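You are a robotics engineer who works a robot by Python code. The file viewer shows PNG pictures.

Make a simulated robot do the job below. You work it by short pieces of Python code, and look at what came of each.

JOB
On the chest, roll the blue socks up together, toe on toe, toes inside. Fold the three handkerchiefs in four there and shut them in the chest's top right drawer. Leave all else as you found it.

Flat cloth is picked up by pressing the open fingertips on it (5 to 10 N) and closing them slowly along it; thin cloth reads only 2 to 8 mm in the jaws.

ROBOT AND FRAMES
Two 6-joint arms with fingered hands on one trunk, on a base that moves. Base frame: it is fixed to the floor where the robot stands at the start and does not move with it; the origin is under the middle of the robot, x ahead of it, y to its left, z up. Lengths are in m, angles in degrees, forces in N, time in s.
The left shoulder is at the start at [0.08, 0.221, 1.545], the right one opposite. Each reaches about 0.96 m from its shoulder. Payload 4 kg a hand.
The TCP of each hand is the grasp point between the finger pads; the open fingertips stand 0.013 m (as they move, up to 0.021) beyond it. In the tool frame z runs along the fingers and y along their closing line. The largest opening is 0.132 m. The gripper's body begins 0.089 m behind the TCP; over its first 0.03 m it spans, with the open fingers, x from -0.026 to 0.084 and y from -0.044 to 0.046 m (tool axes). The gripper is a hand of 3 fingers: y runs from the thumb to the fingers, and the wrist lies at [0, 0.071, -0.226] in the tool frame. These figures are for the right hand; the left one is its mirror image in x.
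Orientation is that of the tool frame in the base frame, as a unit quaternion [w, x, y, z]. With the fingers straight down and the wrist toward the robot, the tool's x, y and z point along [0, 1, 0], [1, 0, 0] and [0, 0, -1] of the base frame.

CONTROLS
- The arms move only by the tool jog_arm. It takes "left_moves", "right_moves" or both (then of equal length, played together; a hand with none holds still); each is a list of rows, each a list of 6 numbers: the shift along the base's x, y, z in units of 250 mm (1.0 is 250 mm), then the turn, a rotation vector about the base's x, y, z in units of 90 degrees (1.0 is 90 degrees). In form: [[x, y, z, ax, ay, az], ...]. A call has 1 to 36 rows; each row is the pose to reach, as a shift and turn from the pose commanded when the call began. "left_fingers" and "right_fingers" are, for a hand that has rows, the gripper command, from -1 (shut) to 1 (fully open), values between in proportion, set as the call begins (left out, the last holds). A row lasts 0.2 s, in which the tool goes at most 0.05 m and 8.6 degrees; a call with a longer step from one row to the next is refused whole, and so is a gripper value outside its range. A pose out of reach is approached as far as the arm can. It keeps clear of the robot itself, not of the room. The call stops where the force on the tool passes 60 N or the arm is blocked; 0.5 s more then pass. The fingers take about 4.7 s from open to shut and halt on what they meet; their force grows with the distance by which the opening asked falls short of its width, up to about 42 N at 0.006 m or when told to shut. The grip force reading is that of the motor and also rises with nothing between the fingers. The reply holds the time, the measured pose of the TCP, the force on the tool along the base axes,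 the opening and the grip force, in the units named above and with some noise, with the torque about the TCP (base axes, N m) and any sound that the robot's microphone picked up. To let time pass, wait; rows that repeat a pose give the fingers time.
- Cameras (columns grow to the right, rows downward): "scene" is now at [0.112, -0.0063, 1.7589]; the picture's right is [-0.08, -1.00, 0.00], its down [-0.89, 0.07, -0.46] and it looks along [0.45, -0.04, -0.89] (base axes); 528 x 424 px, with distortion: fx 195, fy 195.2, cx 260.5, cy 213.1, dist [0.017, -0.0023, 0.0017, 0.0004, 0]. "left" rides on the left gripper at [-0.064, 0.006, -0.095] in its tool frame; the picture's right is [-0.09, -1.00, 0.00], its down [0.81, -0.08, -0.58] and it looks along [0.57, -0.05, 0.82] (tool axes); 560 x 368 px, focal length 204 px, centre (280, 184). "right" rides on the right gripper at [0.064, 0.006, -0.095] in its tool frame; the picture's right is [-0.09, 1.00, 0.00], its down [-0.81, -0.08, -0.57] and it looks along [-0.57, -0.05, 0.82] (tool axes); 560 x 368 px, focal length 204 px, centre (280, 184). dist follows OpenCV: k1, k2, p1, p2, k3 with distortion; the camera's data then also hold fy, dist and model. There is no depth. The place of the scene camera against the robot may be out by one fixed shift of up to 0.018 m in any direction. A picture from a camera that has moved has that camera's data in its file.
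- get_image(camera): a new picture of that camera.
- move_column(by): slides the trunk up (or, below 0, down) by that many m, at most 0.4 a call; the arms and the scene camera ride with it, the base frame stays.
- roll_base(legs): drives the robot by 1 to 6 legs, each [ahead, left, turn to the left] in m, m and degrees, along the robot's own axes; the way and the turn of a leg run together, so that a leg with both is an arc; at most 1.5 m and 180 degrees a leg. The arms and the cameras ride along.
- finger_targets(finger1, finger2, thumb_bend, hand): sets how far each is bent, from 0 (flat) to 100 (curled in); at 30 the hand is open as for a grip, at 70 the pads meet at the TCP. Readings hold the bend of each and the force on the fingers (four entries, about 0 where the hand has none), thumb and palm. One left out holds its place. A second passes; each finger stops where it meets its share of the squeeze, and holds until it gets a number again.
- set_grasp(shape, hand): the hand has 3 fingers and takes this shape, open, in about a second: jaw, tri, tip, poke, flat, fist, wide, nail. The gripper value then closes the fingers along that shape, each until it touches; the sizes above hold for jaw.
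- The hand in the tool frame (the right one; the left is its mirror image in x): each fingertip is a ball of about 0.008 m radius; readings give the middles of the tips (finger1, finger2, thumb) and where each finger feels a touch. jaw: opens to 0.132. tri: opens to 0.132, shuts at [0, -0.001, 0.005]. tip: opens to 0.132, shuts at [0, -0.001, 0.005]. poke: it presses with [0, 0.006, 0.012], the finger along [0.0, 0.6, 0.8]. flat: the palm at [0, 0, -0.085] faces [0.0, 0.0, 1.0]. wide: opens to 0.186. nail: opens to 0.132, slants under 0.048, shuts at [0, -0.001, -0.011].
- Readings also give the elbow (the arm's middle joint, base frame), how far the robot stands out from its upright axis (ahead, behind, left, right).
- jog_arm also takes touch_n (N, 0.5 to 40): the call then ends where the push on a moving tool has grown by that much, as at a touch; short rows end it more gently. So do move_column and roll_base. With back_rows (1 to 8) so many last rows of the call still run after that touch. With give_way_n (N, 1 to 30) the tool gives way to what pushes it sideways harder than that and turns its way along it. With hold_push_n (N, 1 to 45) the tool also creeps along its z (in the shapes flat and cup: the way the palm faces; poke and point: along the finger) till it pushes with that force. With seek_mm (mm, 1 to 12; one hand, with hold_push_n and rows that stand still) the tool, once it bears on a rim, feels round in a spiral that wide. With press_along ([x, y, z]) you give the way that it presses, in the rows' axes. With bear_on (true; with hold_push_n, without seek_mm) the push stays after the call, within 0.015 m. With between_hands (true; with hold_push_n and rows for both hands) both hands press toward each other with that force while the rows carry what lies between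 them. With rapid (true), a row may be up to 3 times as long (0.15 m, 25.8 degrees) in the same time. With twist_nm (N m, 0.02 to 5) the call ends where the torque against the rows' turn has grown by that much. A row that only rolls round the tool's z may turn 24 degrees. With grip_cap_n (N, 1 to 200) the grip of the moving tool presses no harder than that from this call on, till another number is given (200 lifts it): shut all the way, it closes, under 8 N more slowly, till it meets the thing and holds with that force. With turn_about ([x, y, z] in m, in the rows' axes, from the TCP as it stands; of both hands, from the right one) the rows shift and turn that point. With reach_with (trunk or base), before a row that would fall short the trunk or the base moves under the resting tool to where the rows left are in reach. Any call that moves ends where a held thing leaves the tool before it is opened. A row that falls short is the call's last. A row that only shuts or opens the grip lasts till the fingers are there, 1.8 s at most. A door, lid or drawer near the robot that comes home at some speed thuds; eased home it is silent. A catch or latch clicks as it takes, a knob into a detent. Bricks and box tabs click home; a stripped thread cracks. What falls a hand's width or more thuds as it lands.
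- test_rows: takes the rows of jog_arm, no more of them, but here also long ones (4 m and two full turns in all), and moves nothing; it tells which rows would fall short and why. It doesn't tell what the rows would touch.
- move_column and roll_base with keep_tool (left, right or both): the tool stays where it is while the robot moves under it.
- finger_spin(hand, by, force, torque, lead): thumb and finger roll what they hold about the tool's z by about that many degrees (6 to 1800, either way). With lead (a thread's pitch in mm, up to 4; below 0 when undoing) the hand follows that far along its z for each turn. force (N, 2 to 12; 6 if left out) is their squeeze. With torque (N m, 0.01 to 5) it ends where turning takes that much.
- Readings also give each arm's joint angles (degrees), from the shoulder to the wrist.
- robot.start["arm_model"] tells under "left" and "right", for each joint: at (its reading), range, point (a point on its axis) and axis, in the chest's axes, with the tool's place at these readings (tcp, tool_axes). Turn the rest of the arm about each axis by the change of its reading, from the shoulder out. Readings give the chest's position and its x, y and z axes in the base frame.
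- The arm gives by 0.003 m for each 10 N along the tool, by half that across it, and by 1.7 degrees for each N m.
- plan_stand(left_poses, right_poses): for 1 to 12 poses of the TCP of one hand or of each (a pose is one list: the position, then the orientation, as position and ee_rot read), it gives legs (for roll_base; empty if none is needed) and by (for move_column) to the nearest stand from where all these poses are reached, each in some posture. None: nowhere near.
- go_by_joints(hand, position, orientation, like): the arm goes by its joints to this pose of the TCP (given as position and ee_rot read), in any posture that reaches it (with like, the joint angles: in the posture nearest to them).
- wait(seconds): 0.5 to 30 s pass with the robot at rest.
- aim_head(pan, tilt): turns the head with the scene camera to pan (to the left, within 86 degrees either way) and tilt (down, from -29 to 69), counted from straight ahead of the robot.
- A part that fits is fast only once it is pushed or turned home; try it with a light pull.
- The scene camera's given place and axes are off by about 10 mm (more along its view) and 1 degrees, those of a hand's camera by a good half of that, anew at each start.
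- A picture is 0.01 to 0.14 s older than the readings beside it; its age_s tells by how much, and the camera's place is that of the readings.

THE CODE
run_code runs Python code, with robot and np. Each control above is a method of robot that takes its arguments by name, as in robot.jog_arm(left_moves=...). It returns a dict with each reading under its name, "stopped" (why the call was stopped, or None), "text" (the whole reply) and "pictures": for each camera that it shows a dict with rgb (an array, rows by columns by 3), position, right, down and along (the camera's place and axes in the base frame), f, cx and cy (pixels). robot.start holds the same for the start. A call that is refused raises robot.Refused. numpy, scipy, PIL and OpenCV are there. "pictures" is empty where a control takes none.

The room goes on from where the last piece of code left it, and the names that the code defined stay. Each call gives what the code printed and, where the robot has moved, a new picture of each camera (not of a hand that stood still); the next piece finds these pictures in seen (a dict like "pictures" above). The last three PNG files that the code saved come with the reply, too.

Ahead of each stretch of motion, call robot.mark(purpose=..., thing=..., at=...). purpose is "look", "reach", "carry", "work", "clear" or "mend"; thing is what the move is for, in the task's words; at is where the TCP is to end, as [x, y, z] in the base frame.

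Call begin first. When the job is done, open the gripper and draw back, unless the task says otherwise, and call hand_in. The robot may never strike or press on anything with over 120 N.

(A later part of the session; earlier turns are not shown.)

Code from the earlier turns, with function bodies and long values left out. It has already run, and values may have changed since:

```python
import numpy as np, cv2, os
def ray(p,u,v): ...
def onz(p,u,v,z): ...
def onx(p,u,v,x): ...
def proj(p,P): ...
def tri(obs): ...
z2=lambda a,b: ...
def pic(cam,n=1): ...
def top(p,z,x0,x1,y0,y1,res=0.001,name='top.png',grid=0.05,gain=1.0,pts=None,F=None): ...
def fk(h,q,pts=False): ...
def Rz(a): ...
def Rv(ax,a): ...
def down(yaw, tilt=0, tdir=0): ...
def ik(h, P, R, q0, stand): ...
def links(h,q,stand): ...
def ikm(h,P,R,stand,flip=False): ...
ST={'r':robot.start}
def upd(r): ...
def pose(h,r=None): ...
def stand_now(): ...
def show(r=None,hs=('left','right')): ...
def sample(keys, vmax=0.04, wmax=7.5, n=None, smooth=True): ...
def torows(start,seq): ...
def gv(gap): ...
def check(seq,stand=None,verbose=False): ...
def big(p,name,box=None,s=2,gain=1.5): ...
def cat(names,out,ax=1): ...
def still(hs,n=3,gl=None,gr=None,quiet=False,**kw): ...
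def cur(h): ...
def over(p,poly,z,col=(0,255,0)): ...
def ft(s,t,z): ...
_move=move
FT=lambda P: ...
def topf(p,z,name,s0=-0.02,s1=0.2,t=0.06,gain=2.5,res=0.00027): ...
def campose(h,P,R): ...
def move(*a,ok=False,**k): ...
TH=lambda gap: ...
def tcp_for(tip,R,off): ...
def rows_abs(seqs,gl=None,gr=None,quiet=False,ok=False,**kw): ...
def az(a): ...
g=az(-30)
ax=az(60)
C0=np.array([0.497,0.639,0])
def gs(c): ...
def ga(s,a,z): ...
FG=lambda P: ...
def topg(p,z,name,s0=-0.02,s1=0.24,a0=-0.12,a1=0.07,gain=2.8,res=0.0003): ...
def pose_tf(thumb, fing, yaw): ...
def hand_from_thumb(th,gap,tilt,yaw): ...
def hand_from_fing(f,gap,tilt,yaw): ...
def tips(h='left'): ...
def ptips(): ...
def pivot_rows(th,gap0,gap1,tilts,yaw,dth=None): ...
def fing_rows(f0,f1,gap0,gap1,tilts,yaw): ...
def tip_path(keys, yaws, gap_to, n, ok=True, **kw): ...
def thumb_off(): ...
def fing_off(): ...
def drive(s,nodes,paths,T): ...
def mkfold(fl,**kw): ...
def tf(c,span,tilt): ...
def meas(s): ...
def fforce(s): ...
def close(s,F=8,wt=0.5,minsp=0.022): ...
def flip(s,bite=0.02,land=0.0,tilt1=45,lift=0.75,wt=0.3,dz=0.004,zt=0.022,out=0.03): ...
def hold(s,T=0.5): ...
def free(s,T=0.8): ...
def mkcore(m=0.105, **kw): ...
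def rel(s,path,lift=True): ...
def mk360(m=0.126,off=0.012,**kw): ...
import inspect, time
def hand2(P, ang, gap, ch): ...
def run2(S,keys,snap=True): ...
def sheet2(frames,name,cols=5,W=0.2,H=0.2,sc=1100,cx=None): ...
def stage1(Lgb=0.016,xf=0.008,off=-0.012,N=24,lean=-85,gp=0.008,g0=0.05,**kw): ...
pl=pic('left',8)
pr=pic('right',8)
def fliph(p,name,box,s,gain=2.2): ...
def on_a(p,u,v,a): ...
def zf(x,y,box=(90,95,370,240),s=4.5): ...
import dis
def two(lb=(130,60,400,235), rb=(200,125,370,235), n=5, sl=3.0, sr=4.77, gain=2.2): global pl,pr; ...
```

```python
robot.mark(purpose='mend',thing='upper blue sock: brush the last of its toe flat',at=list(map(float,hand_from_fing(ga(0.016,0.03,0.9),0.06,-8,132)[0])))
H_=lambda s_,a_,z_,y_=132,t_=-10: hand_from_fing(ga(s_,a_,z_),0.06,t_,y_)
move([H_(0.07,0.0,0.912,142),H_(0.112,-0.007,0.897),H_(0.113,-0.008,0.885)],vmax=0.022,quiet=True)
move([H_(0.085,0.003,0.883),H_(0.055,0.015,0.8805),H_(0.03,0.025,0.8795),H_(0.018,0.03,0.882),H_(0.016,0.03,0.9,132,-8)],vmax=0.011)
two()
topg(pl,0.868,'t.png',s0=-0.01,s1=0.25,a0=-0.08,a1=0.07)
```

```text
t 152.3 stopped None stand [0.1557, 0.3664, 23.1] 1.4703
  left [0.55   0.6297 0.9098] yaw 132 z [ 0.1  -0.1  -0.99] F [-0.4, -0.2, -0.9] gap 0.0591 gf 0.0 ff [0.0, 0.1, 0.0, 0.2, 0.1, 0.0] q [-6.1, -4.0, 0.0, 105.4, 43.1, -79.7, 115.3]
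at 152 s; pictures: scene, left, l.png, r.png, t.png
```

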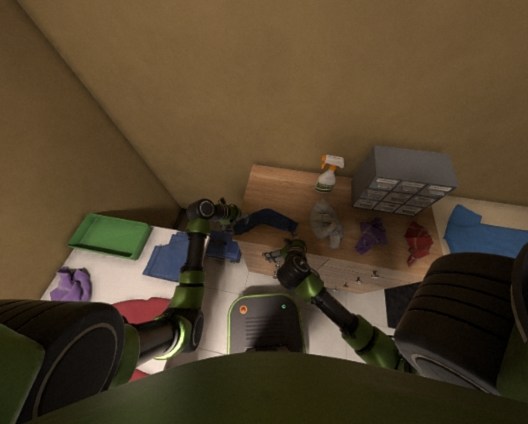

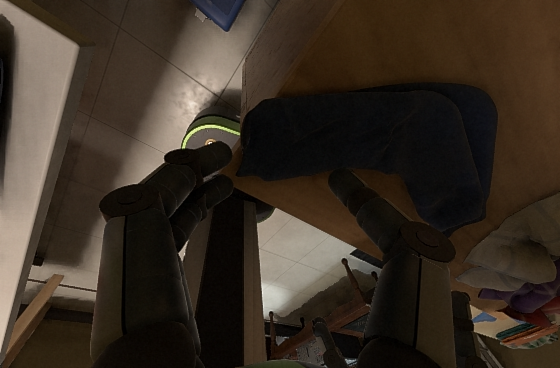

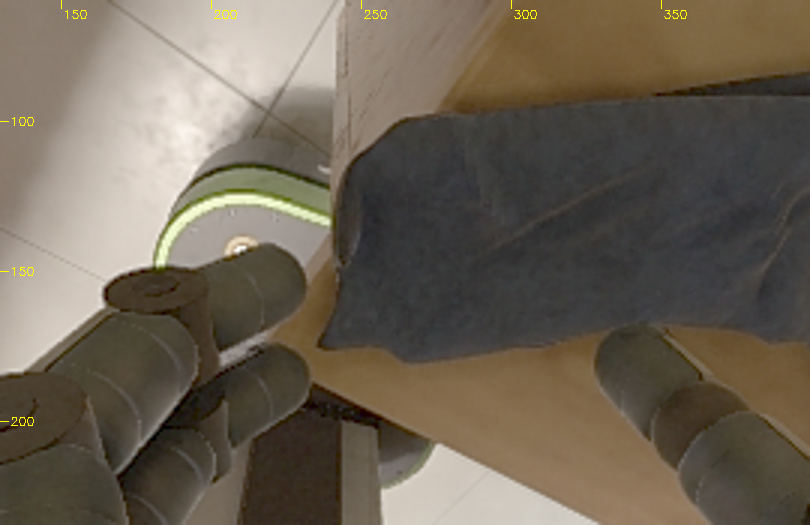

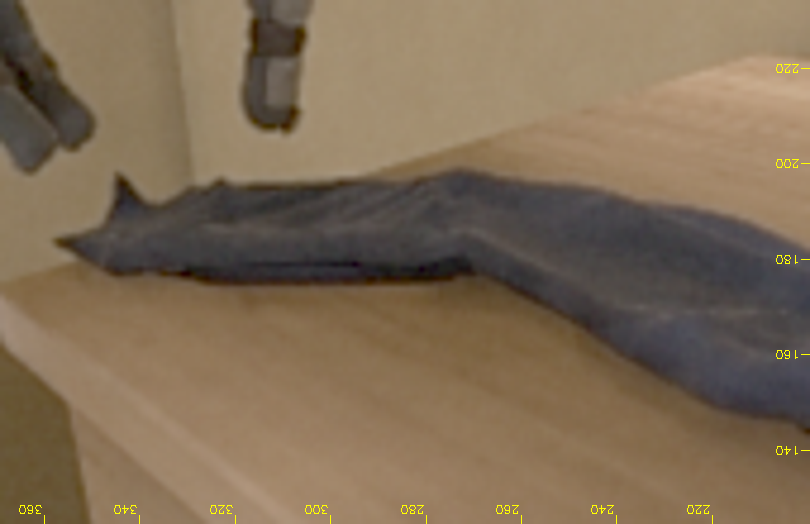

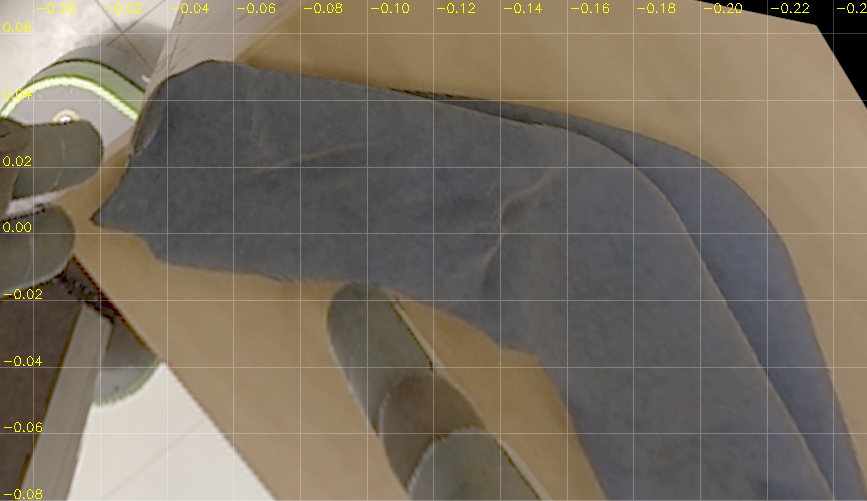

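```python
Pp,Rp=hand_from_fing(ga(0.052,0.018,0.876),0.055,0,142.5)
print(Pp)
robot.mark(purpose='reach',thing='toes of both blue socks',at=[float(Pp[0]),float(Pp[1]),0.876])
move([(Pp+[0,0,0.028],Rp),(Pp+[0,0,0.006],Rp)],gl=0.055,vmax=0.012,quiet=True)
r=move([(Pp+[0,0,-0.009],Rp)],vmax=0.003,touch_n=3,ok=True)
print(np.round([[(t[:2]-C0[:2])@g[:2],(t[:2]-C0[:2])@ax[:2],t[2]] for t in tips('left')],4))
r=still(['left'],n=3,hold_push_n=7.5)
r=still(['left'],n=11,gl=0.0,hold_push_n=7.5)
two(lb=(190,70,380,215),sl=4.3)
```

```text
[0.579  0.6071 0.8812]
t 155.8 stopped stopped in row 6 (left hand): the force on the tool changed by as much as was asked; the commanded pose now lies on the row's line, as far along as the tool got stand [0.1557, 0.3664, 23.1] 1.4703
  left [0.5798 0.607  0.8778] yaw 142 z [ 0.  0. -1.] F [-0.2, 0.3, 1.7] gap 0.0549 gf 0.1 ff [0.1, 0.0, 0.0, 0.0, 0.1, 0.1] q [-15.7, 0.2, 0.0, 97.5, 28.9, -69.5, 131.6]
[[0.0548 0.0304 0.8729]
 [0.0516 0.0067 0.8729]
 [0.1238 0.0087 0.8741]]
t 157.1 stopped None stand [0.1557, 0.3664, 23.1] 1.4704
  left [0.5797 0.607  0.8766] yaw 142 z [ 0.  0. -1.] F [-0.3, -0.7, 6.9] gap 0.0557 gf 0.1 ff [0.0, 0.0, 0.0, 0.1, 0.0, 0.0] q [-15.7, 0.2, 0.0, 97.2, 28.9, -69.2, 131.4]
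t 162.6 stopped None stand [0.1557, 0.3664, 23.1] 1.4703
  left [0.5794 0.6072 0.8772] yaw 142 z [ 0.01  0.   -1.  ] F [-1.0, 0.1, 6.5] gap 0.0011 gf 20.0 ff [0.1, 0.0, 0.1, 0.0, 0.1, 0.0] q [-15.7, 0.2, 0.0, 97.4, 29.0, -69.2, 131.3]
at 163 s; pictures: scene, left, l.png, r.png
```

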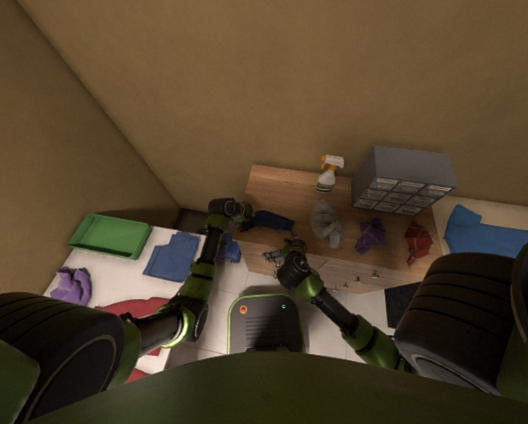

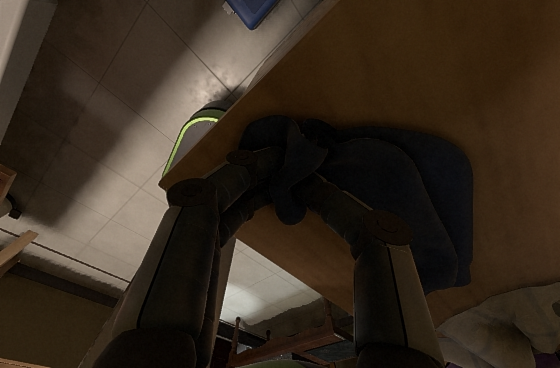

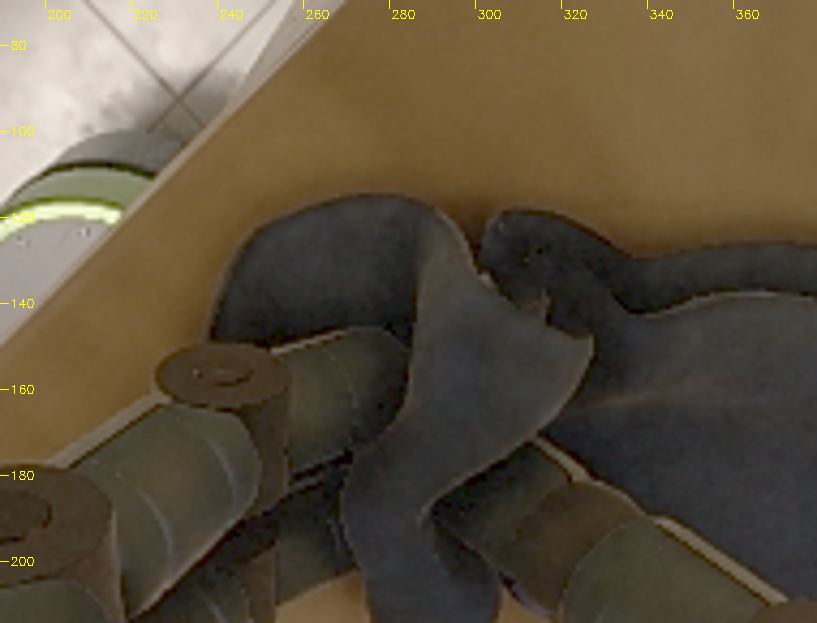

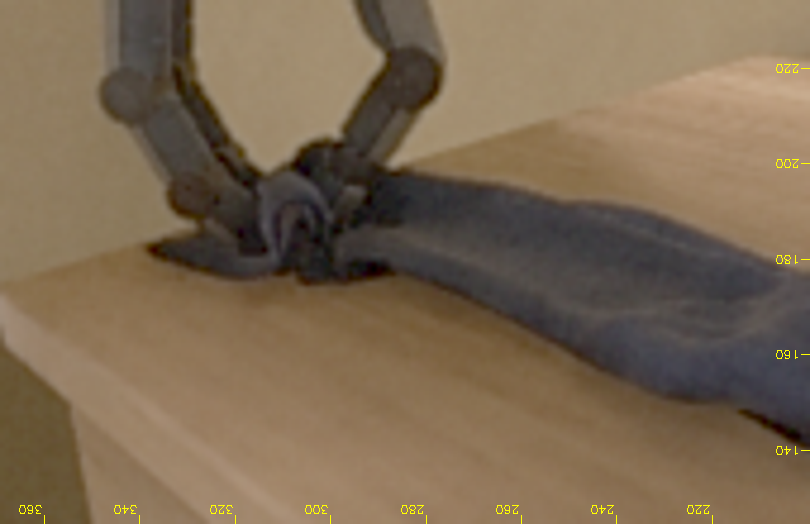

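```python
P,R=cur('left')
robot.mark(purpose='work',thing='blue socks: lift the folded toes',at=list(map(float,P+0.02*g+[0,0,0.06])))
move([(P+[0,0,0.02],R),(P+0.02*g+[0,0,0.06],R)],vmax=0.012)
two(lb=(190,70,400,250),sl=3.8,rb=(180,130,370,260),sr=4.3)
```

```text
t 164.5 stopped None stand [0.1557, 0.3664, 23.1] 1.4703
  left [0.5966 0.5968 0.9341] yaw 142 z [ 0.  0. -1.] F [-0.3, -0.4, 0.0] gap 0.0011 gf 20.2 ff [0.0, 0.0, 0.0, 0.1, 0.0, 0.1] q [-17.5, 3.4, 0.0, 103.3, 26.8, -76.6, 137.5]
at 165 s; pictures: scene, left, l.png, r.png
```

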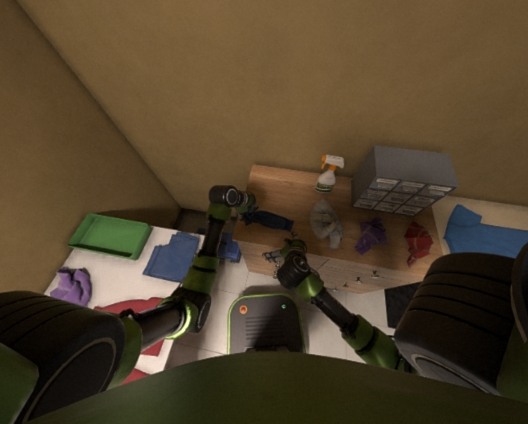

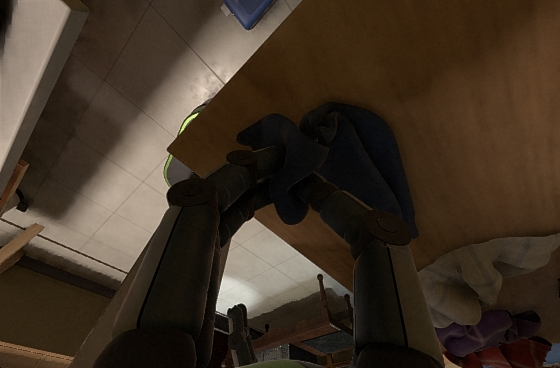

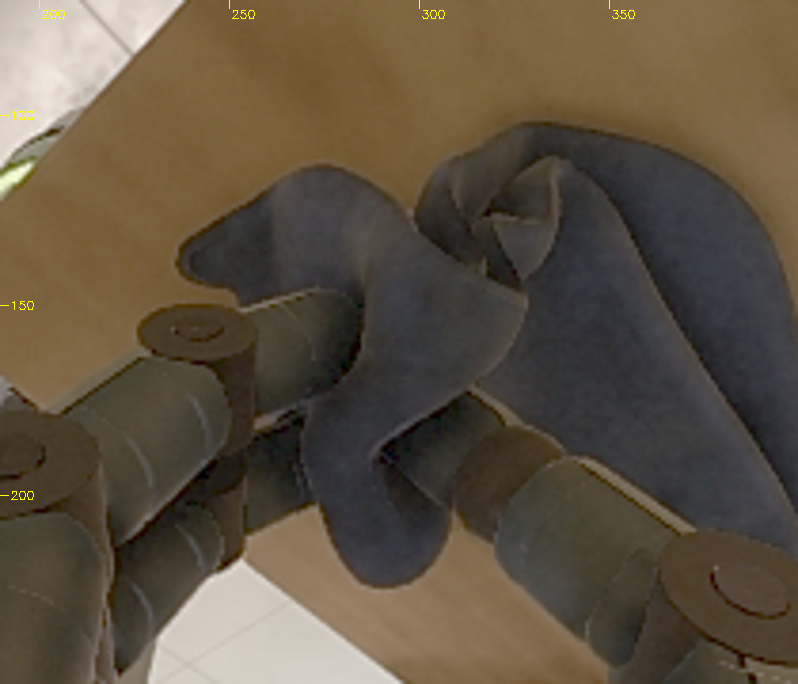

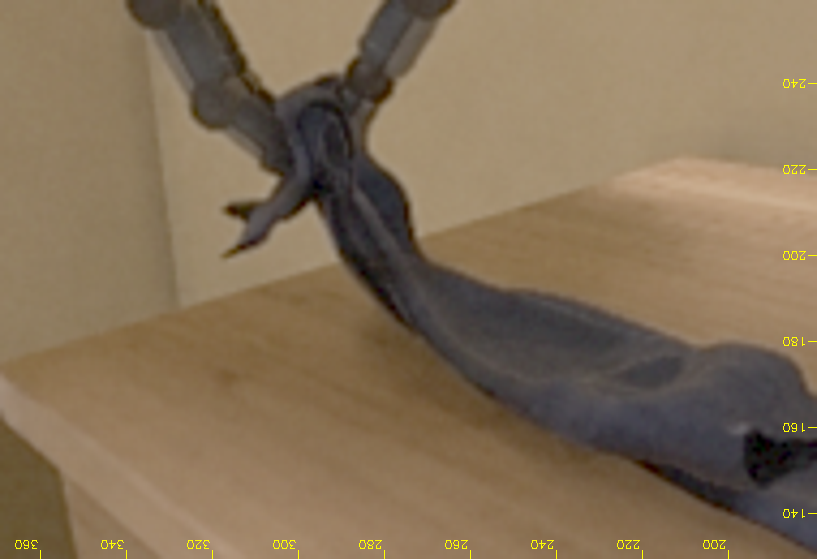

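```python
st=stand_now()
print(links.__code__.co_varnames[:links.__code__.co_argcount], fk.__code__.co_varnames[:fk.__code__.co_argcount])
print({k:(v if not isinstance(v,dict) else list(v.keys())) for k,v in ST.items()} if isinstance(ST,dict) else ST)
```

```text
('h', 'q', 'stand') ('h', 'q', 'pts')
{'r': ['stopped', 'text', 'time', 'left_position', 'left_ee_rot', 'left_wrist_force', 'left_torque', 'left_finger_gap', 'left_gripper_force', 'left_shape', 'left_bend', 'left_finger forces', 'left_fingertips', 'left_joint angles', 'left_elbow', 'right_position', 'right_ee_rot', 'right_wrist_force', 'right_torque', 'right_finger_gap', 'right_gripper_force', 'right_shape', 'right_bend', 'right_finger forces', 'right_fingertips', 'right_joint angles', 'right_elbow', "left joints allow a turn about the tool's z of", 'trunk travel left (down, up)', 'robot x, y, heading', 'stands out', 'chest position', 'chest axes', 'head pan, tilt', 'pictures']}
at 165 s; pictures: none, as the robot has not moved
```

```python
from scipy.spatial.transform import Rotation as Rot, Slerp
def qnow(h): return np.array(ST['r'][h+'_joint angles'],float)
def track(h,keys,n=8,q0=None,st=None,start=None,pr_=True):
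    st=st or stand_now(); q=qnow(h) if q0 is None else q0; prev=cur(h) if start is None else start; out=[]
    for P,R in keys:
        sl=Slerp([0,1],Rot.from_matrix([prev[1],R])); worst=0; dq=0
        for u in np.linspace(0,1,n+1)[1:]:
            q2,e=ik(h,prev[0]+(np.array(P)-prev[0])*u,sl(u).as_matrix(),q,st); worst=max(worst,e); dq=max(dq,np.abs(q2-q).max()); q=q2
        if pr_: print('  ',h,np.round(P,3),np.round(q).astype(int),'err %.4f dq %.0f'%(worst,dq),'elbow/wrist',np.round(links(h,q,st)[1:3],2).tolist() if False else '')
        out.append((q.copy(),worst)); prev=(np.array(P),R)
    return out
print(links('left',qnow('left'),st))
for psi in (90,113,130):
    print('psi',psi)
    M=np.array([0.64,0.50,1.16]); d=az(psi)
    track('left',[(np.array([0.62,0.55,1.08]),down((142+psi)/2,35,(142+psi)/2)),(M,down(psi,88,psi))])
    track('right',[(np.array([0.58,0.40,1.05]),down(215,45,260)),(M-0.12*d,down(psi-180,85,psi-180)),(M-0.02*d,down(psi-180,85,psi-180)),(M,down(psi-180,0,0)),(np.array([0.7,0.5,0.9]),down(psi-180,48,psi))])
```

```text
[[0.1403 0.5995 1.5742]
 [0.1406 0.5996 1.4706]
 [0.1474 0.6003 1.3583]
 [0.2012 0.6057 1.0986]
 [0.3163 0.617  1.094 ]
 [0.5379 0.6387 1.1612]
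 [0.5739 0.6114 1.1078]]
psi 90
   left [0.62 0.55 1.08] [ -6   8   0 108  72 -89 118] err 0.0000 dq 6 elbow/wrist 
   left [0.64 0.5  1.16] [  -9   22    0   68  129 -101   99] err 0.0000 dq 8 elbow/wrist 
   right [0.58 0.4  1.05] [  -5  -33    0  140   20  -36 -172] err 0.0499 dq 33 elbow/wrist 
   right [0.64 0.38 1.16] [ 31  -8   0 107 -54  91 -78] err 0.1022 dq 110 elbow/wrist 
   right [0.64 0.48 1.16] [ 13  -8   0 107 -56  77 -88] err 0.0000 dq 2 elbow/wrist 
   right [0.64 0.5  1.16] [ -13   21    0  123 -146  113  -32] err 0.0000 dq 13 elbow/wrist 
   right [0.7 0.5 0.9] [ -17   32    0   56 -164   93  -49] err 0.0771 dq 13 elbow/wrist 
psi 113
   left [0.62 0.55 1.08] [ -8   3   0 115  66 -78 123] err 0.0000 dq 5 elbow/wrist 
   left [0.64 0.5  1.16] [ -8   6   0  89 128 -80  89] err 0.0000 dq 8 elbow/wrist 
   right [0.58 0.4  1.05] [  -5  -33    0  140   20  -36 -172] err 0.0499 dq 33 elbow/wrist 
   right [0.687 0.39  1.16 ] [ 25  13   0  83 -51 107 -70] err 0.1582 dq 111 elbow/wrist 
   right [0.648 0.482 1.16 ] [ 13   7   0  90 -53  96 -77] err 0.0000 dq 2 elbow/wrist 
   right [0.64 0.5  1.16] [ -10   20    0  120 -133  115  -47] err 0.0236 dq 11 elbow/wrist 
   right [0.7 0.5 0.9] [ -18   24    0   70 -164   97  -70] err 0.0818 dq 9 elbow/wrist 
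psi 130
   left [0.62 0.55 1.08] [-10  -1   0 119  60 -70 128] err 0.0000 dq 4 elbow/wrist 
   left [0.64 0.5  1.16] [-11  -3   0 100 129 -64  78] err 0.0000 dq 9 elbow/wrist 
   right [0.58 0.4  1.05] [  -5  -33    0  140   20  -36 -172] err 0.0499 dq 33 elbow/wrist 
   right [0.717 0.408 1.16 ] [  25   17    0  105  103  -90 -172] err 0.2568 dq 34 elbow/wrist 
   right [0.653 0.485 1.16 ] [  13   12    0  118   90  -83 -172] err 0.2559 dq 2 elbow/wrist 
   right [0.64 0.5  1.16] [  -7   28    0  121   69 -115 -172] err 0.2441 dq 8 elbow/wrist 
   right [0.7 0.5 0.9] [ -19   18    0   80 -164   99  -86] err 0.3109 dq 228 elbow/wrist
at 165 s; pictures: none, as the robot has not moved
```

```python
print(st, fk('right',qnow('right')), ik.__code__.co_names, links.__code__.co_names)
print(ST['r']['chest position'], ST['r']['chest axes'])
for psi in (90,100,113,125):
    M=np.array([0.64,0.50,1.16]); d=az(psi)
    print('psi',psi)
    P0,R0=M-0.10*d,down(psi-180,85,psi-180)
    q,e=ik('right',P0,R0,np.array([0,10,0,80,128,-80,89.]),st); print(np.round(q),e, np.round(links('right',q,st)[3:],2).tolist())
    track('right',[(M-0.02*d,R0),(M,down(psi-180,45,psi-180)),(M,down(psi-180,0,0)),(np.array([0.7,0.5,0.9]),down(psi-180,48,psi))],q0=q,start=(P0,R0))
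```

```text
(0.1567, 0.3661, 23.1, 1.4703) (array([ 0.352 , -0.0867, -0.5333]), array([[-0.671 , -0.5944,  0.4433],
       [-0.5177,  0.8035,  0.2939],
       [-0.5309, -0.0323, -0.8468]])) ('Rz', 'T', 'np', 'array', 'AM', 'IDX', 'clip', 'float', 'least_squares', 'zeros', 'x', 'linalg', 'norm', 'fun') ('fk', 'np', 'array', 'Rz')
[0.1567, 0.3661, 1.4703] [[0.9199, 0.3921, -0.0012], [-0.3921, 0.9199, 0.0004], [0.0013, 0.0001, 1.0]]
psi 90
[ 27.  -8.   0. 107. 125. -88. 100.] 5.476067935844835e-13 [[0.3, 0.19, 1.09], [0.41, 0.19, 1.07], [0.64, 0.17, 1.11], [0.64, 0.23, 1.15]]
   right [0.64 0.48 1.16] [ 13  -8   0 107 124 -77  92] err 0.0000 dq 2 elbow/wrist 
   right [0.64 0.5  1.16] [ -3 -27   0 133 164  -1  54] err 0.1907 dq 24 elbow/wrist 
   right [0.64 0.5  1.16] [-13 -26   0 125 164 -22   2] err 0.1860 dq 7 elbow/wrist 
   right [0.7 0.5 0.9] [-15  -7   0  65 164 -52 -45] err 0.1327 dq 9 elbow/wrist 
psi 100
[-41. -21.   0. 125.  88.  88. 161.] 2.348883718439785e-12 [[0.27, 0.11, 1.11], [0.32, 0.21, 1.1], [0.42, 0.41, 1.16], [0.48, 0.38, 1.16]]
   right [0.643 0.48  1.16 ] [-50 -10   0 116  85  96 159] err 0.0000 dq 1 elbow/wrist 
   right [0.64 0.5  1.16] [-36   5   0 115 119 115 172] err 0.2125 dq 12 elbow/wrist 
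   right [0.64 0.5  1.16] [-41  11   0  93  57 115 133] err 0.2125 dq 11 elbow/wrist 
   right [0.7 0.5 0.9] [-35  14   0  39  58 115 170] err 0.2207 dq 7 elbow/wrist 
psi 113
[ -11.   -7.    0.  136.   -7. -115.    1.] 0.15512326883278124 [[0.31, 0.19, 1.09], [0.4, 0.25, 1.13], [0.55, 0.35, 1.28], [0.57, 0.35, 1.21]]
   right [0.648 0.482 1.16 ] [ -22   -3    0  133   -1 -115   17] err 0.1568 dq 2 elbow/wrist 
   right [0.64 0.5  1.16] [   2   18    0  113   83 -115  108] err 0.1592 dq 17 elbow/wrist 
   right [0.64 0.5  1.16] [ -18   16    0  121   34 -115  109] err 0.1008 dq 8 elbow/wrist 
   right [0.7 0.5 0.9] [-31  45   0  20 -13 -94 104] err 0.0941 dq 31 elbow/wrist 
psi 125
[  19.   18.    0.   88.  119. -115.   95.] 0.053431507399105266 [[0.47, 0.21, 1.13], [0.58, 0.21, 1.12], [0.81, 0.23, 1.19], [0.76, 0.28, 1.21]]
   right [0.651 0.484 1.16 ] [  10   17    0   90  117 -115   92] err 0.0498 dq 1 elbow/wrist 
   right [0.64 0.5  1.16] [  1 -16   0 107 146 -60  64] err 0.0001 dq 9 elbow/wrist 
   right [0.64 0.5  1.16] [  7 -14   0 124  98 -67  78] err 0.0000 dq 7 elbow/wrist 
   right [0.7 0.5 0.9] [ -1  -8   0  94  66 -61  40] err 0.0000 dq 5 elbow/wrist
at 165 s; pictures: none, as the robot has not moved
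```

```python
AMM={h:{k:np.array(v,float) for k,v in robot.start['arm_model'][h].items()} for h in ('left','right')}
JI=[0,1,3,4,5,6]
def fkb(h,q,st,jac=False):
    A_=AMM[h]; Rm=np.eye(3); t=np.zeros(3); pts=[]; axs=[]
    for j in JI:
        a_=A_['axis'][j]/np.linalg.norm(A_['axis'][j]); p_=A_['point'][j]
        pts.append(Rm@p_+t); axs.append(Rm@a_)
        Rj=Rot.from_rotvec(a_*np.radians(q[j]-A_['at'][j])).as_matrix()
        t=Rm@(p_-Rj@p_)+t; Rm=Rm@Rj
    B=Rot.from_euler('z',st[2],degrees=True).as_matrix(); o=np.array([st[0],st[1],st[3]])
    P=B@(Rm@A_['tcp']+t)+o; R=B@Rm@A_['tool_axes'].T
    if not jac: return P,R
    pts=np.array(pts)@B.T+o; axs=np.array(axs)@B.T
    return P,R,np.r_[np.cross(axs,P-pts).T,axs.T],pts
def ik2(h,P,R,q0,st,it=60):
    q=np.array(q0,float).copy()
    for _ in range(it):
        p,r,J,_p=fkb(h,q,st,True); e=np.r_[P-p,0.3*Rot.from_matrix(R@r.T).as_rotvec()]
        if np.linalg.norm(e)<1e-5: break
        J=J*np.r_[1,1,1,.3,.3,.3][:,None]; dq=J.T@np.linalg.solve(J@J.T+1e-4*np.eye(6),e); m_=np.abs(dq).max()
        q[JI]+=np.degrees(dq*min(1,0.25/m_))
    return q,np.linalg.norm(e)
def marg(h,q):
    r_=AMM[h]['range'][JI]; return min((q[JI]-r_[:,0]).min(),(r_[:,1]-q[JI]).min())
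def track(h,keys,n=8,q0=None,st=None,start=None,pr_=True):
    st=st or stand_now(); q=qnow(h) if q0 is None else np.array(q0,float); prev=cur(h) if start is None else start; out=[]
    for P,R in keys:
        sl=Slerp([0,1],Rot.from_matrix([prev[1],R])); worst=0; dq=0; mm=999
        for u in np.linspace(0,1,n+1)[1:]:
            q2,e=ik2(h,prev[0]+(np.array(P)-prev[0])*u,sl(u).as_matrix(),q,st); worst=max(worst,e); dq=max(dq,np.abs(q2-q).max()); q=q2; mm=min(mm,marg(h,q))
        if pr_: print('  ',h,np.round(P,3),np.round(q[JI]).astype(int),'err %.3f dq %.0f margin %.0f'%(worst,dq,mm),'elbow',np.round(fkb(h,q,st,True)[3][2],2),'wrist',np.round(fkb(h,q,st,True)[3][4],2))
        out.append((q.copy(),worst,mm)); prev=(np.array(P),R)
    return out
def ikall(h,P,R,st=None):
    st=st or stand_now(); sols=[]
    for s5 in (-120,-50,0,50,120):
        for s7 in (-120,0,120):
            q,e=ik2(h,P,R,np.array([0,10,0,85,s5,-80,s7.__float__()]),st,40)
            if e<1e-3:
                q[4]=(q[4]+180)%360-180; q[6]=(q[6]+180)%360-180; q[5]=(q[5]+180)%360-180
                if q[5]>0: q[5]*=-1; q[4]=(q[4]+360)%360-180; q[6]=(q[6]+360)%360-180
                if q[3]>0 and abs(q[0])<107 and not any(np.abs(q-s_).max()<3 for s_ in sols): sols.append(q)
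        if sols: break
    return sols
print(fkb('right',qnow('right'),st)[0],pose('right')[0], np.degrees(Rot.from_matrix(fkb('right',qnow('right'),st)[1]@pose('right')[1].T).magnitude()))
for psi in (80,90,100,113):
    M=np.array([0.64,0.50,1.16]); d=az(psi)
    print('psi',psi)
    P0,R0=M-0.10*d,down(psi-180,85,psi-180)
    q=ikall('right',P0,R0)[0]; print(np.round(q))
    track('right',[(M-0.02*d,R0),(M,down(psi-180,45,psi-180)),(M,down(psi-180,0,0)),(np.array([0.7,0.5,0.9]),down(psi-180,48,psi))],q0=q,start=(P0,R0))
```

```text
[0.5145 0.4245 0.937 ] [0.5157 0.4247 0.9355] 0.21237739132211736
psi 80
[ -35.  -19.    0.   99. -141.  -95.   -7.]
   right [0.637 0.48  1.16 ] [ -40   -8   90 -141  -97  -13] err 0.000 dq 1 margin 18 elbow [0.31 0.18 1.09] wrist [0.46 0.48 1.01]
   right [0.64 0.5  1.16] [ -33   52   29  -93 -173  -39] err 0.000 dq 26 margin -58 elbow [0.49 0.46 1.27] wrist [0.68 0.73 1.18]
   right [0.64 0.5  1.16] [ -31   42   22 -181 -155 -109] err 0.037 dq 43 margin -59 elbow [0.48 0.42 1.22] wrist [0.65 0.65 1.03]
   right [0.7 0.5 0.9] [ -17   20   22 -194 -134  -94] err 0.222 dq 3 margin -38 elbow [0.44 0.3  1.13] wrist [0.59 0.43 0.85]
psi 90
[ -26.   26.    0.  101. -108. -160.  -79.]
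   right [0.64 0.48 1.16] [ -32   35   86  -93 -166  -61] err 0.000 dq 3 margin -51 elbow [0.46 0.39 1.18] wrist [0.64 0.65 1.33]
   right [0.64 0.5  1.16] [   2   28   89  -80 -235  -64] err 0.000 dq 34 margin -120 elbow [0.51 0.27 1.16] wrist [0.81 0.39 1.28]
   right [0.64 0.5  1.16] [  -9   38   79 -104 -225  -38] err 0.000 dq 4 margin -119 elbow [0.54 0.33 1.2 ] wrist [0.81 0.5  1.33]
   right [0.7 0.5 0.9] [ -15   55    5 -160 -251  -62] err 0.112 dq 29 margin -136 elbow [0.57 0.4  1.29] wrist [0.79 0.56 1.08]
psi 100
[  15.   26.    0.   74.  130. -142.   94.]
   right [0.643 0.48  1.16 ] [   7   27   74  123 -135   86] err 0.000 dq 1 margin -26 elbow [0.51 0.25 1.15] wrist [0.84 0.35 1.18]
   right [0.64 0.5  1.16] [ -8 -18 103 161 -65  26] err 0.000 dq 17 margin -12 elbow [0.25 0.15 1.1 ] wrist [0.54 0.33 1.04]
   right [0.64 0.5  1.16] [  1 -20 128  95 -54  68] err 0.000 dq 9 margin 11 elbow [0.23 0.16 1.1 ] wrist [0.54 0.29 1.18]
   right [0.7 0.5 0.9] [ -8  -9  99  50 -52  64] err 0.000 dq 6 margin 22 elbow [0.3  0.18 1.09] wrist [0.59 0.36 1.06]
psi 113
[  -4.  -11.    0.   85. -169.  -85.   48.]
   right [0.648 0.482 1.16 ] [ -19   -8   83 -164  -88   34] err 0.000 dq 2 margin -4 elbow [0.3  0.18 1.09] wrist [0.54 0.4  0.97]
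   right [0.64 0.5  1.16] [ -48   18   73 -123 -133  -40] err 0.000 dq 13 margin -18 elbow [0.37 0.34 1.13] wrist [0.48 0.66 1.1 ]
   right [0.64 0.5  1.16] [ -38   12   60 -159 -122  -45] err 0.000 dq 5 margin -17 elbow [0.37 0.29 1.11] wrist [0.52 0.57 0.97]
   right [0.7 0.5 0.9] [  -9   15   22 -204 -131  -39] err 0.150 dq 21 margin -40 elbow [0.43 0.26 1.12] wrist [0.58 0.36 0.83]
at 165 s; pictures: none, as the robot has not moved
```

```python
print(down(-100,0,0).round(2)); print(down(150,0,0).round(2)); print(down(-90,85,-90).round(2)); print(down(90,88,90).round(2)); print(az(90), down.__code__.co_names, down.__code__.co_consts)
print(down(150,32,237).round(2), pose('right')[1].round(2))
```

```text
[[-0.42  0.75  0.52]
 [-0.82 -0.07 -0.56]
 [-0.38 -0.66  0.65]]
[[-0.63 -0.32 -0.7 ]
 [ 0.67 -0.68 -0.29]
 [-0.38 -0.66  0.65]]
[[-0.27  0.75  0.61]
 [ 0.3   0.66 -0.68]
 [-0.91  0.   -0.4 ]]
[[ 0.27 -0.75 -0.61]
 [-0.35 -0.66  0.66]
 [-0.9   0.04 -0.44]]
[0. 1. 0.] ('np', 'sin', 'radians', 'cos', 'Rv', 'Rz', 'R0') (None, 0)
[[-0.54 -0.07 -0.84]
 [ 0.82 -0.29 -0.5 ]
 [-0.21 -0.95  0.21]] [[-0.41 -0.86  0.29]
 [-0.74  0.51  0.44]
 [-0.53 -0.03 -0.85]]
at 165 s; pictures: none, as the robot has not moved
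```

```python
R0=np.array([[0,1,0],[1,0,0],[0,0,-1.]])
def down(yaw,tilt=0,tdir=0):
    B=np.array([[0,1,0],[1,0,0],[0,0,-1.]]); t=np.radians(tdir)
    return Rot.from_rotvec(np.array([-np.sin(t),np.cos(t),0])*np.radians(tilt)).as_matrix()@Rot.from_euler('z',yaw,degrees=True).as_matrix()@B
print(down(150,32,237).round(2))
import types,builtins
def gl_used(fn):
    out=set()
    def rec(c):
        out.update(i.argval for i in dis.get_instructions(c) if i.opname=='LOAD_GLOBAL')
        for k in c.co_consts:
            if isinstance(k,types.CodeType): rec(k)
    rec(fn.__code__); return out
allg=set()
for nm_ in ['pic','big','top','topg','topf','cat','ray','onz','onx','proj','tri','campose','_move','move','still','rows_abs','sample','torows','check','cur','pose','upd','show','hand_from_thumb','hand_from_fing','pivot_rows','fing_rows','tips','ga','stand_now','gv','az']:
    allg|=gl_used(globals()[nm_])
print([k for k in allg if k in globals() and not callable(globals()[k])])
for psi in (80,90,100,113):
    M=np.array([0.64,0.50,1.16]); d=az(psi)
    print('psi',psi)
    Pa,Ra=M-0.10*d,down(psi-180,85,psi-180)
    q=ikall('right',Pa,Ra)[0]; print(np.round(q))
    track('right',[(M-0.02*d,Ra),(M,down(psi-180,45,psi-180)),(M,down(psi-180,0,0)),(np.array([0.7,0.5,0.9]),down(psi-180,48,psi))],q0=q,start=(Pa,Ra))
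```

```text
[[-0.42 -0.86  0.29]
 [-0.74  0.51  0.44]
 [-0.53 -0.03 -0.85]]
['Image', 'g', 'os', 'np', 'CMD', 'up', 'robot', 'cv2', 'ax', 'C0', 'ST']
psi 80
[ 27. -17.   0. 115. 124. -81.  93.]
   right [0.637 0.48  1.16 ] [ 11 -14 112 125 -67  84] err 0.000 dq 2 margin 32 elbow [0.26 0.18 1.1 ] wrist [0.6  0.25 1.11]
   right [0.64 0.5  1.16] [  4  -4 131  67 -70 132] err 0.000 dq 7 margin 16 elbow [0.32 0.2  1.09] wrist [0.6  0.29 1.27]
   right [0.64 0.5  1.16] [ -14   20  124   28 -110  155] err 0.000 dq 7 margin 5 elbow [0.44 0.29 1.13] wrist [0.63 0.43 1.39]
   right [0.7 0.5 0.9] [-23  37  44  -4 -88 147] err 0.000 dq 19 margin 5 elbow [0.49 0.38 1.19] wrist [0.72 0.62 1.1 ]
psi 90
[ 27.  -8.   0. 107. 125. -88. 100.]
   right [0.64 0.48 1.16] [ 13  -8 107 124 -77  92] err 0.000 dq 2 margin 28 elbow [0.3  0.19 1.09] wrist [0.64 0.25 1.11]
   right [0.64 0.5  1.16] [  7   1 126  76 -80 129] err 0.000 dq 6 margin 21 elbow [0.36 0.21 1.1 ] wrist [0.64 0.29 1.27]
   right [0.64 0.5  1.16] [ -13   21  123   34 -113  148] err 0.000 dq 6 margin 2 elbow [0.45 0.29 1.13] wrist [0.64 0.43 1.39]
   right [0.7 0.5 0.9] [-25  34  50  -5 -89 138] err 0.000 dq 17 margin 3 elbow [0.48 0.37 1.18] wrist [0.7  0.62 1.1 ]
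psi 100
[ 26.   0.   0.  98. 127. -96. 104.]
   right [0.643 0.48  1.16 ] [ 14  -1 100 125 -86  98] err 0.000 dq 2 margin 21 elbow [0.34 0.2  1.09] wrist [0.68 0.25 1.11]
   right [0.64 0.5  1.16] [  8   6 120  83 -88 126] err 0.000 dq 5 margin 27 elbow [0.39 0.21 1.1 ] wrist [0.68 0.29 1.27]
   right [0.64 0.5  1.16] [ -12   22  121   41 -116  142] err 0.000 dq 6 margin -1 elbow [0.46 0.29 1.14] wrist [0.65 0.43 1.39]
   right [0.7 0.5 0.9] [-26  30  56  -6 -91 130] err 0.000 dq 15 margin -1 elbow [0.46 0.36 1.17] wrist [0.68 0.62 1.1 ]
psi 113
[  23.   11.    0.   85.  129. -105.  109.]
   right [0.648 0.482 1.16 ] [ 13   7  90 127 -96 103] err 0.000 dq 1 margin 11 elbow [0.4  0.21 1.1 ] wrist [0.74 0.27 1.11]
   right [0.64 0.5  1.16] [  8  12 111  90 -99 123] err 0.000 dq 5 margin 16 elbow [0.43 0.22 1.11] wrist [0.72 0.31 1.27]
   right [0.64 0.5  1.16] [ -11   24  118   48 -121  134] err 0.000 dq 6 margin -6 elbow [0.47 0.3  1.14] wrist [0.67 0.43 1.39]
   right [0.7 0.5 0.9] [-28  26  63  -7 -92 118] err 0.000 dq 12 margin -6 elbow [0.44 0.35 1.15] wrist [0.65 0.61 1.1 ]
at 165 s; pictures: none, as the robot has not moved
```

```python
k1=(ga(0.103,0.009,0.926),down(142.5,48,142.5))
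k2=(ga(0.096,0.007,0.906),down(142.5,48,142.5))
k3=(ga(0.068,0.007,0.886),down(142.5,48,142.5))
track('left',[k1,k2,k3])
robot.mark(purpose='work',thing='blue socks: first turn of the roll, toes under',at=list(map(float,k3[0])))
move([k1],vmax=0.02,wmax=6,quiet=True)
two(lb=(190,70,400,250),sl=3.8,rb=(200,140,370,250),sr=4.8)
```

```text
left [0.591 0.595 0.926] [  1 -10  95  91 -62  85] err 0.000 dq 9 margin 38 elbow [0.11 0.59 1.09] wrist [0.42 0.73 1.02]
   left [0.584 0.597 0.906] [  2 -11  92  92 -63  81] err 0.000 dq 0 margin 52 elbow [0.11 0.59 1.09] wrist [0.41 0.73 1.  ]
   left [0.559 0.611 0.886] [  7 -12  89  93 -67  77] err 0.000 dq 1 margin 48 elbow [0.11 0.58 1.1 ] wrist [0.39 0.74 0.98]
at 169 s; pictures: scene, left, l.png, r.png
```

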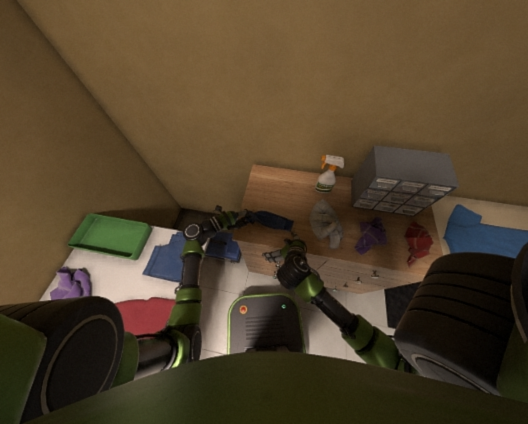

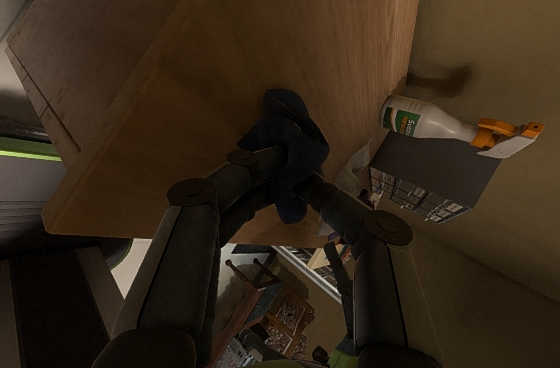

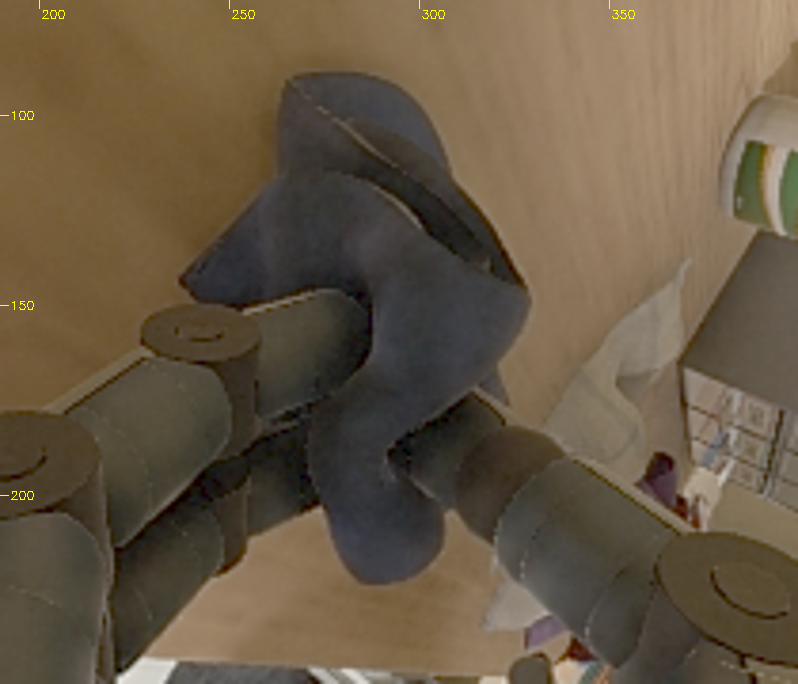

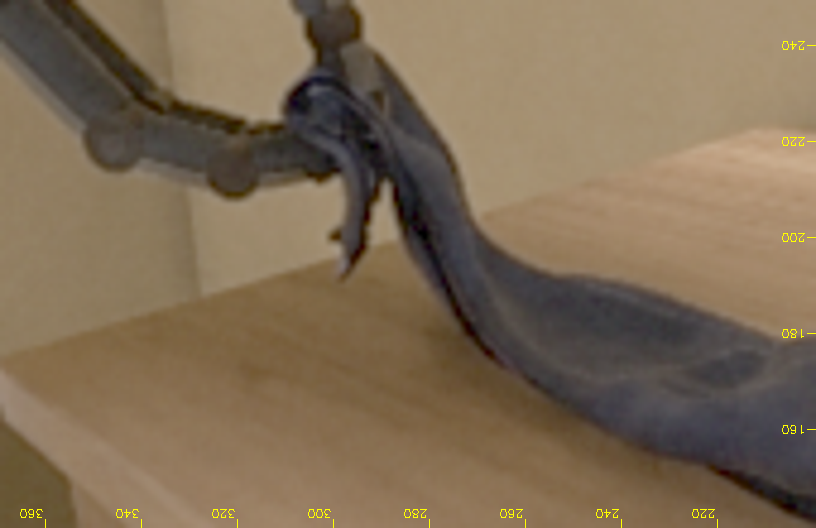

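```python
print(on_a(pr,*zf(345,277,(200,140,370,250),4.8),-0.008))
k2=(ga(0.106,0.007,0.899),down(142.5,48,142.5))
k25=(ga(0.09,0.007,0.892),down(142.5,47,142.5))
k3=(ga(0.070,0.007,0.887),down(142.5,43,142.5))
move([k2,k25,k3],vmax=0.008)
print(np.round([[(t[:2]-C0[:2])@g[:2],(t[:2]-C0[:2])@ax[:2],t[2]] for t in tips('left')],4))
two(lb=(190,70,400,250),sl=3.8,rb=(220,150,370,240),sr=5.4)
```

```text
[ 0.11   -0.008   0.8808]
t 171.8 stopped None stand [0.1557, 0.3664, 23.1] 1.4703
  left [0.5606 0.61   0.8867] yaw 142 z [ 0.54 -0.42 -0.73] F [-0.5, -0.8, -1.6] gap 0.0017 gf 19.7 ff [0.1, 0.1, 0.0, 0.0, 0.0, 0.0] q [4.7, -12.2, 0.0, 93.2, 86.3, -64.8, 83.4]
[[ 0.071   0.0177  0.8799]
 [ 0.0676 -0.0048  0.8806]
 [ 0.0815  0.0052  0.892 ]]
at 172 s; pictures: scene, left, l.png, r.png
```

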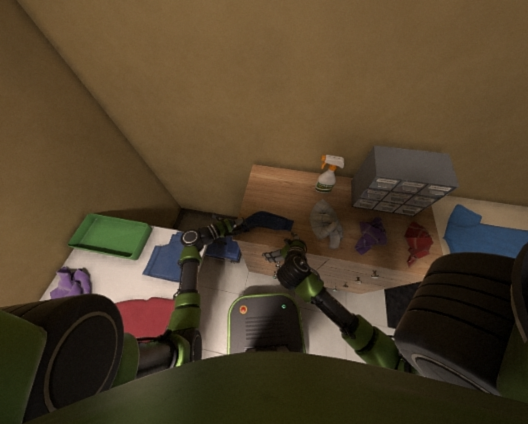

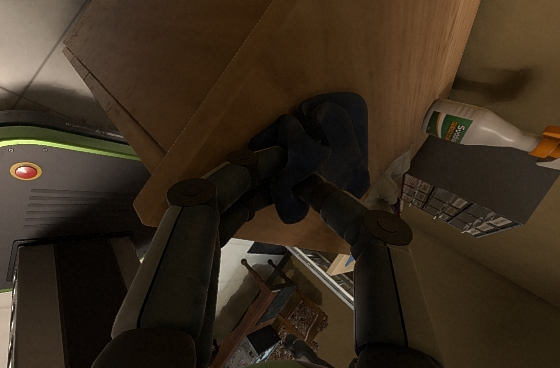

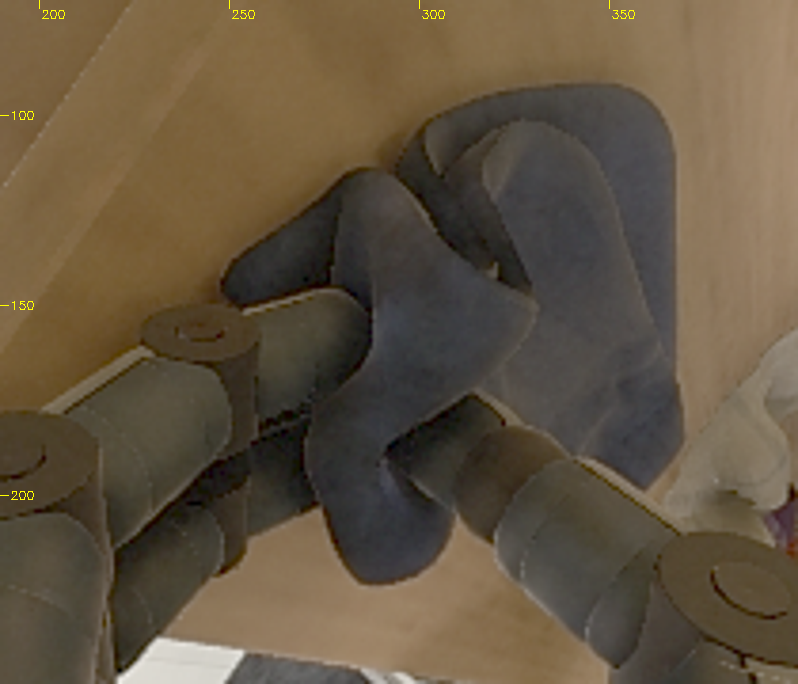

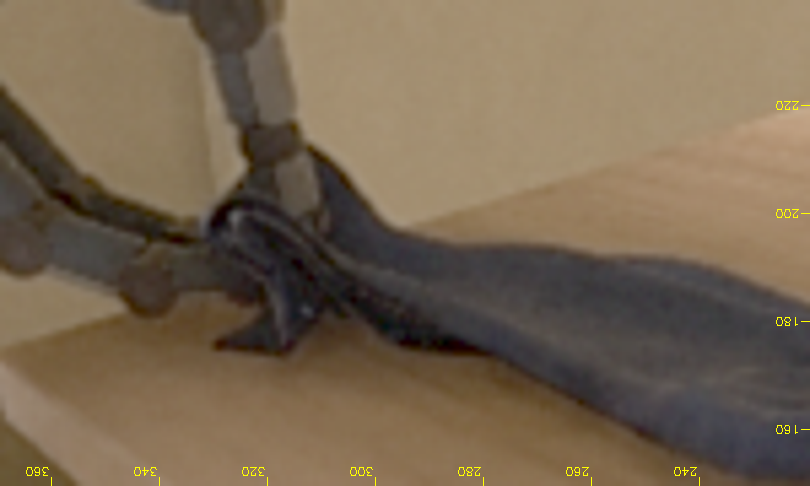

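```python
D_=lambda s_,z_,l_,a_=0.007,y_=142.5:(ga(s_,a_,z_),down(y_,l_,y_))
track('left',[D_(0.085,0.922,60),D_(0.09,0.916,78),D_(0.08,0.903,72),D_(0.068,0.894,60),D_(0.062,0.887,45)])
robot.mark(purpose='mend',thing='blue socks: lay the toe tips under the first turn',at=list(map(float,ga(0.062,0.007,0.887))))
move([D_(0.082,0.918,60),D_(0.088,0.914,78)],vmax=0.02,wmax=6)
two(lb=(190,70,400,250),sl=3.8,rb=(220,150,370,240),sr=5.4)
```

```text
left [0.574 0.603 0.922] [  7 -11  86 106 -71  71] err 0.000 dq 3 margin 44 elbow [0.11 0.58 1.1 ] wrist [0.39 0.74 0.97]
   left [0.578 0.6   0.916] [  7  -4  65 125 -86  54] err 0.000 dq 3 margin 29 elbow [0.15 0.6  1.09] wrist [0.39 0.74 0.89]
   left [0.57  0.605 0.903] [  9  -6  69 119 -83  57] err 0.000 dq 1 margin 29 elbow [0.14 0.6  1.09] wrist [0.38 0.75 0.91]
   left [0.559 0.611 0.894] [ 10 -10  81 106 -75  67] err 0.000 dq 2 margin 33 elbow [0.12 0.58 1.09] wrist [0.38 0.75 0.95]
   left [0.554 0.614 0.887] [  7 -12  92  89 -67  81] err 0.000 dq 2 margin 41 elbow [0.1  0.58 1.1 ] wrist [0.39 0.74 1.  ]
t 173.8 stopped None stand [0.1557, 0.3664, 23.1] 1.4703
  left [0.5759 0.6022 0.9138] yaw 142 z [ 0.77 -0.6  -0.21] F [-1.4, -1.0, -2.2] gap 0.0017 gf 20.3 ff [0.1, 0.0, 0.1, 0.1, 0.1, 0.1] q [7.4, -4.6, 0.0, 65.1, 124.8, -86.9, 53.9]
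at 174 s; pictures: scene, left, l.png, r.png
```

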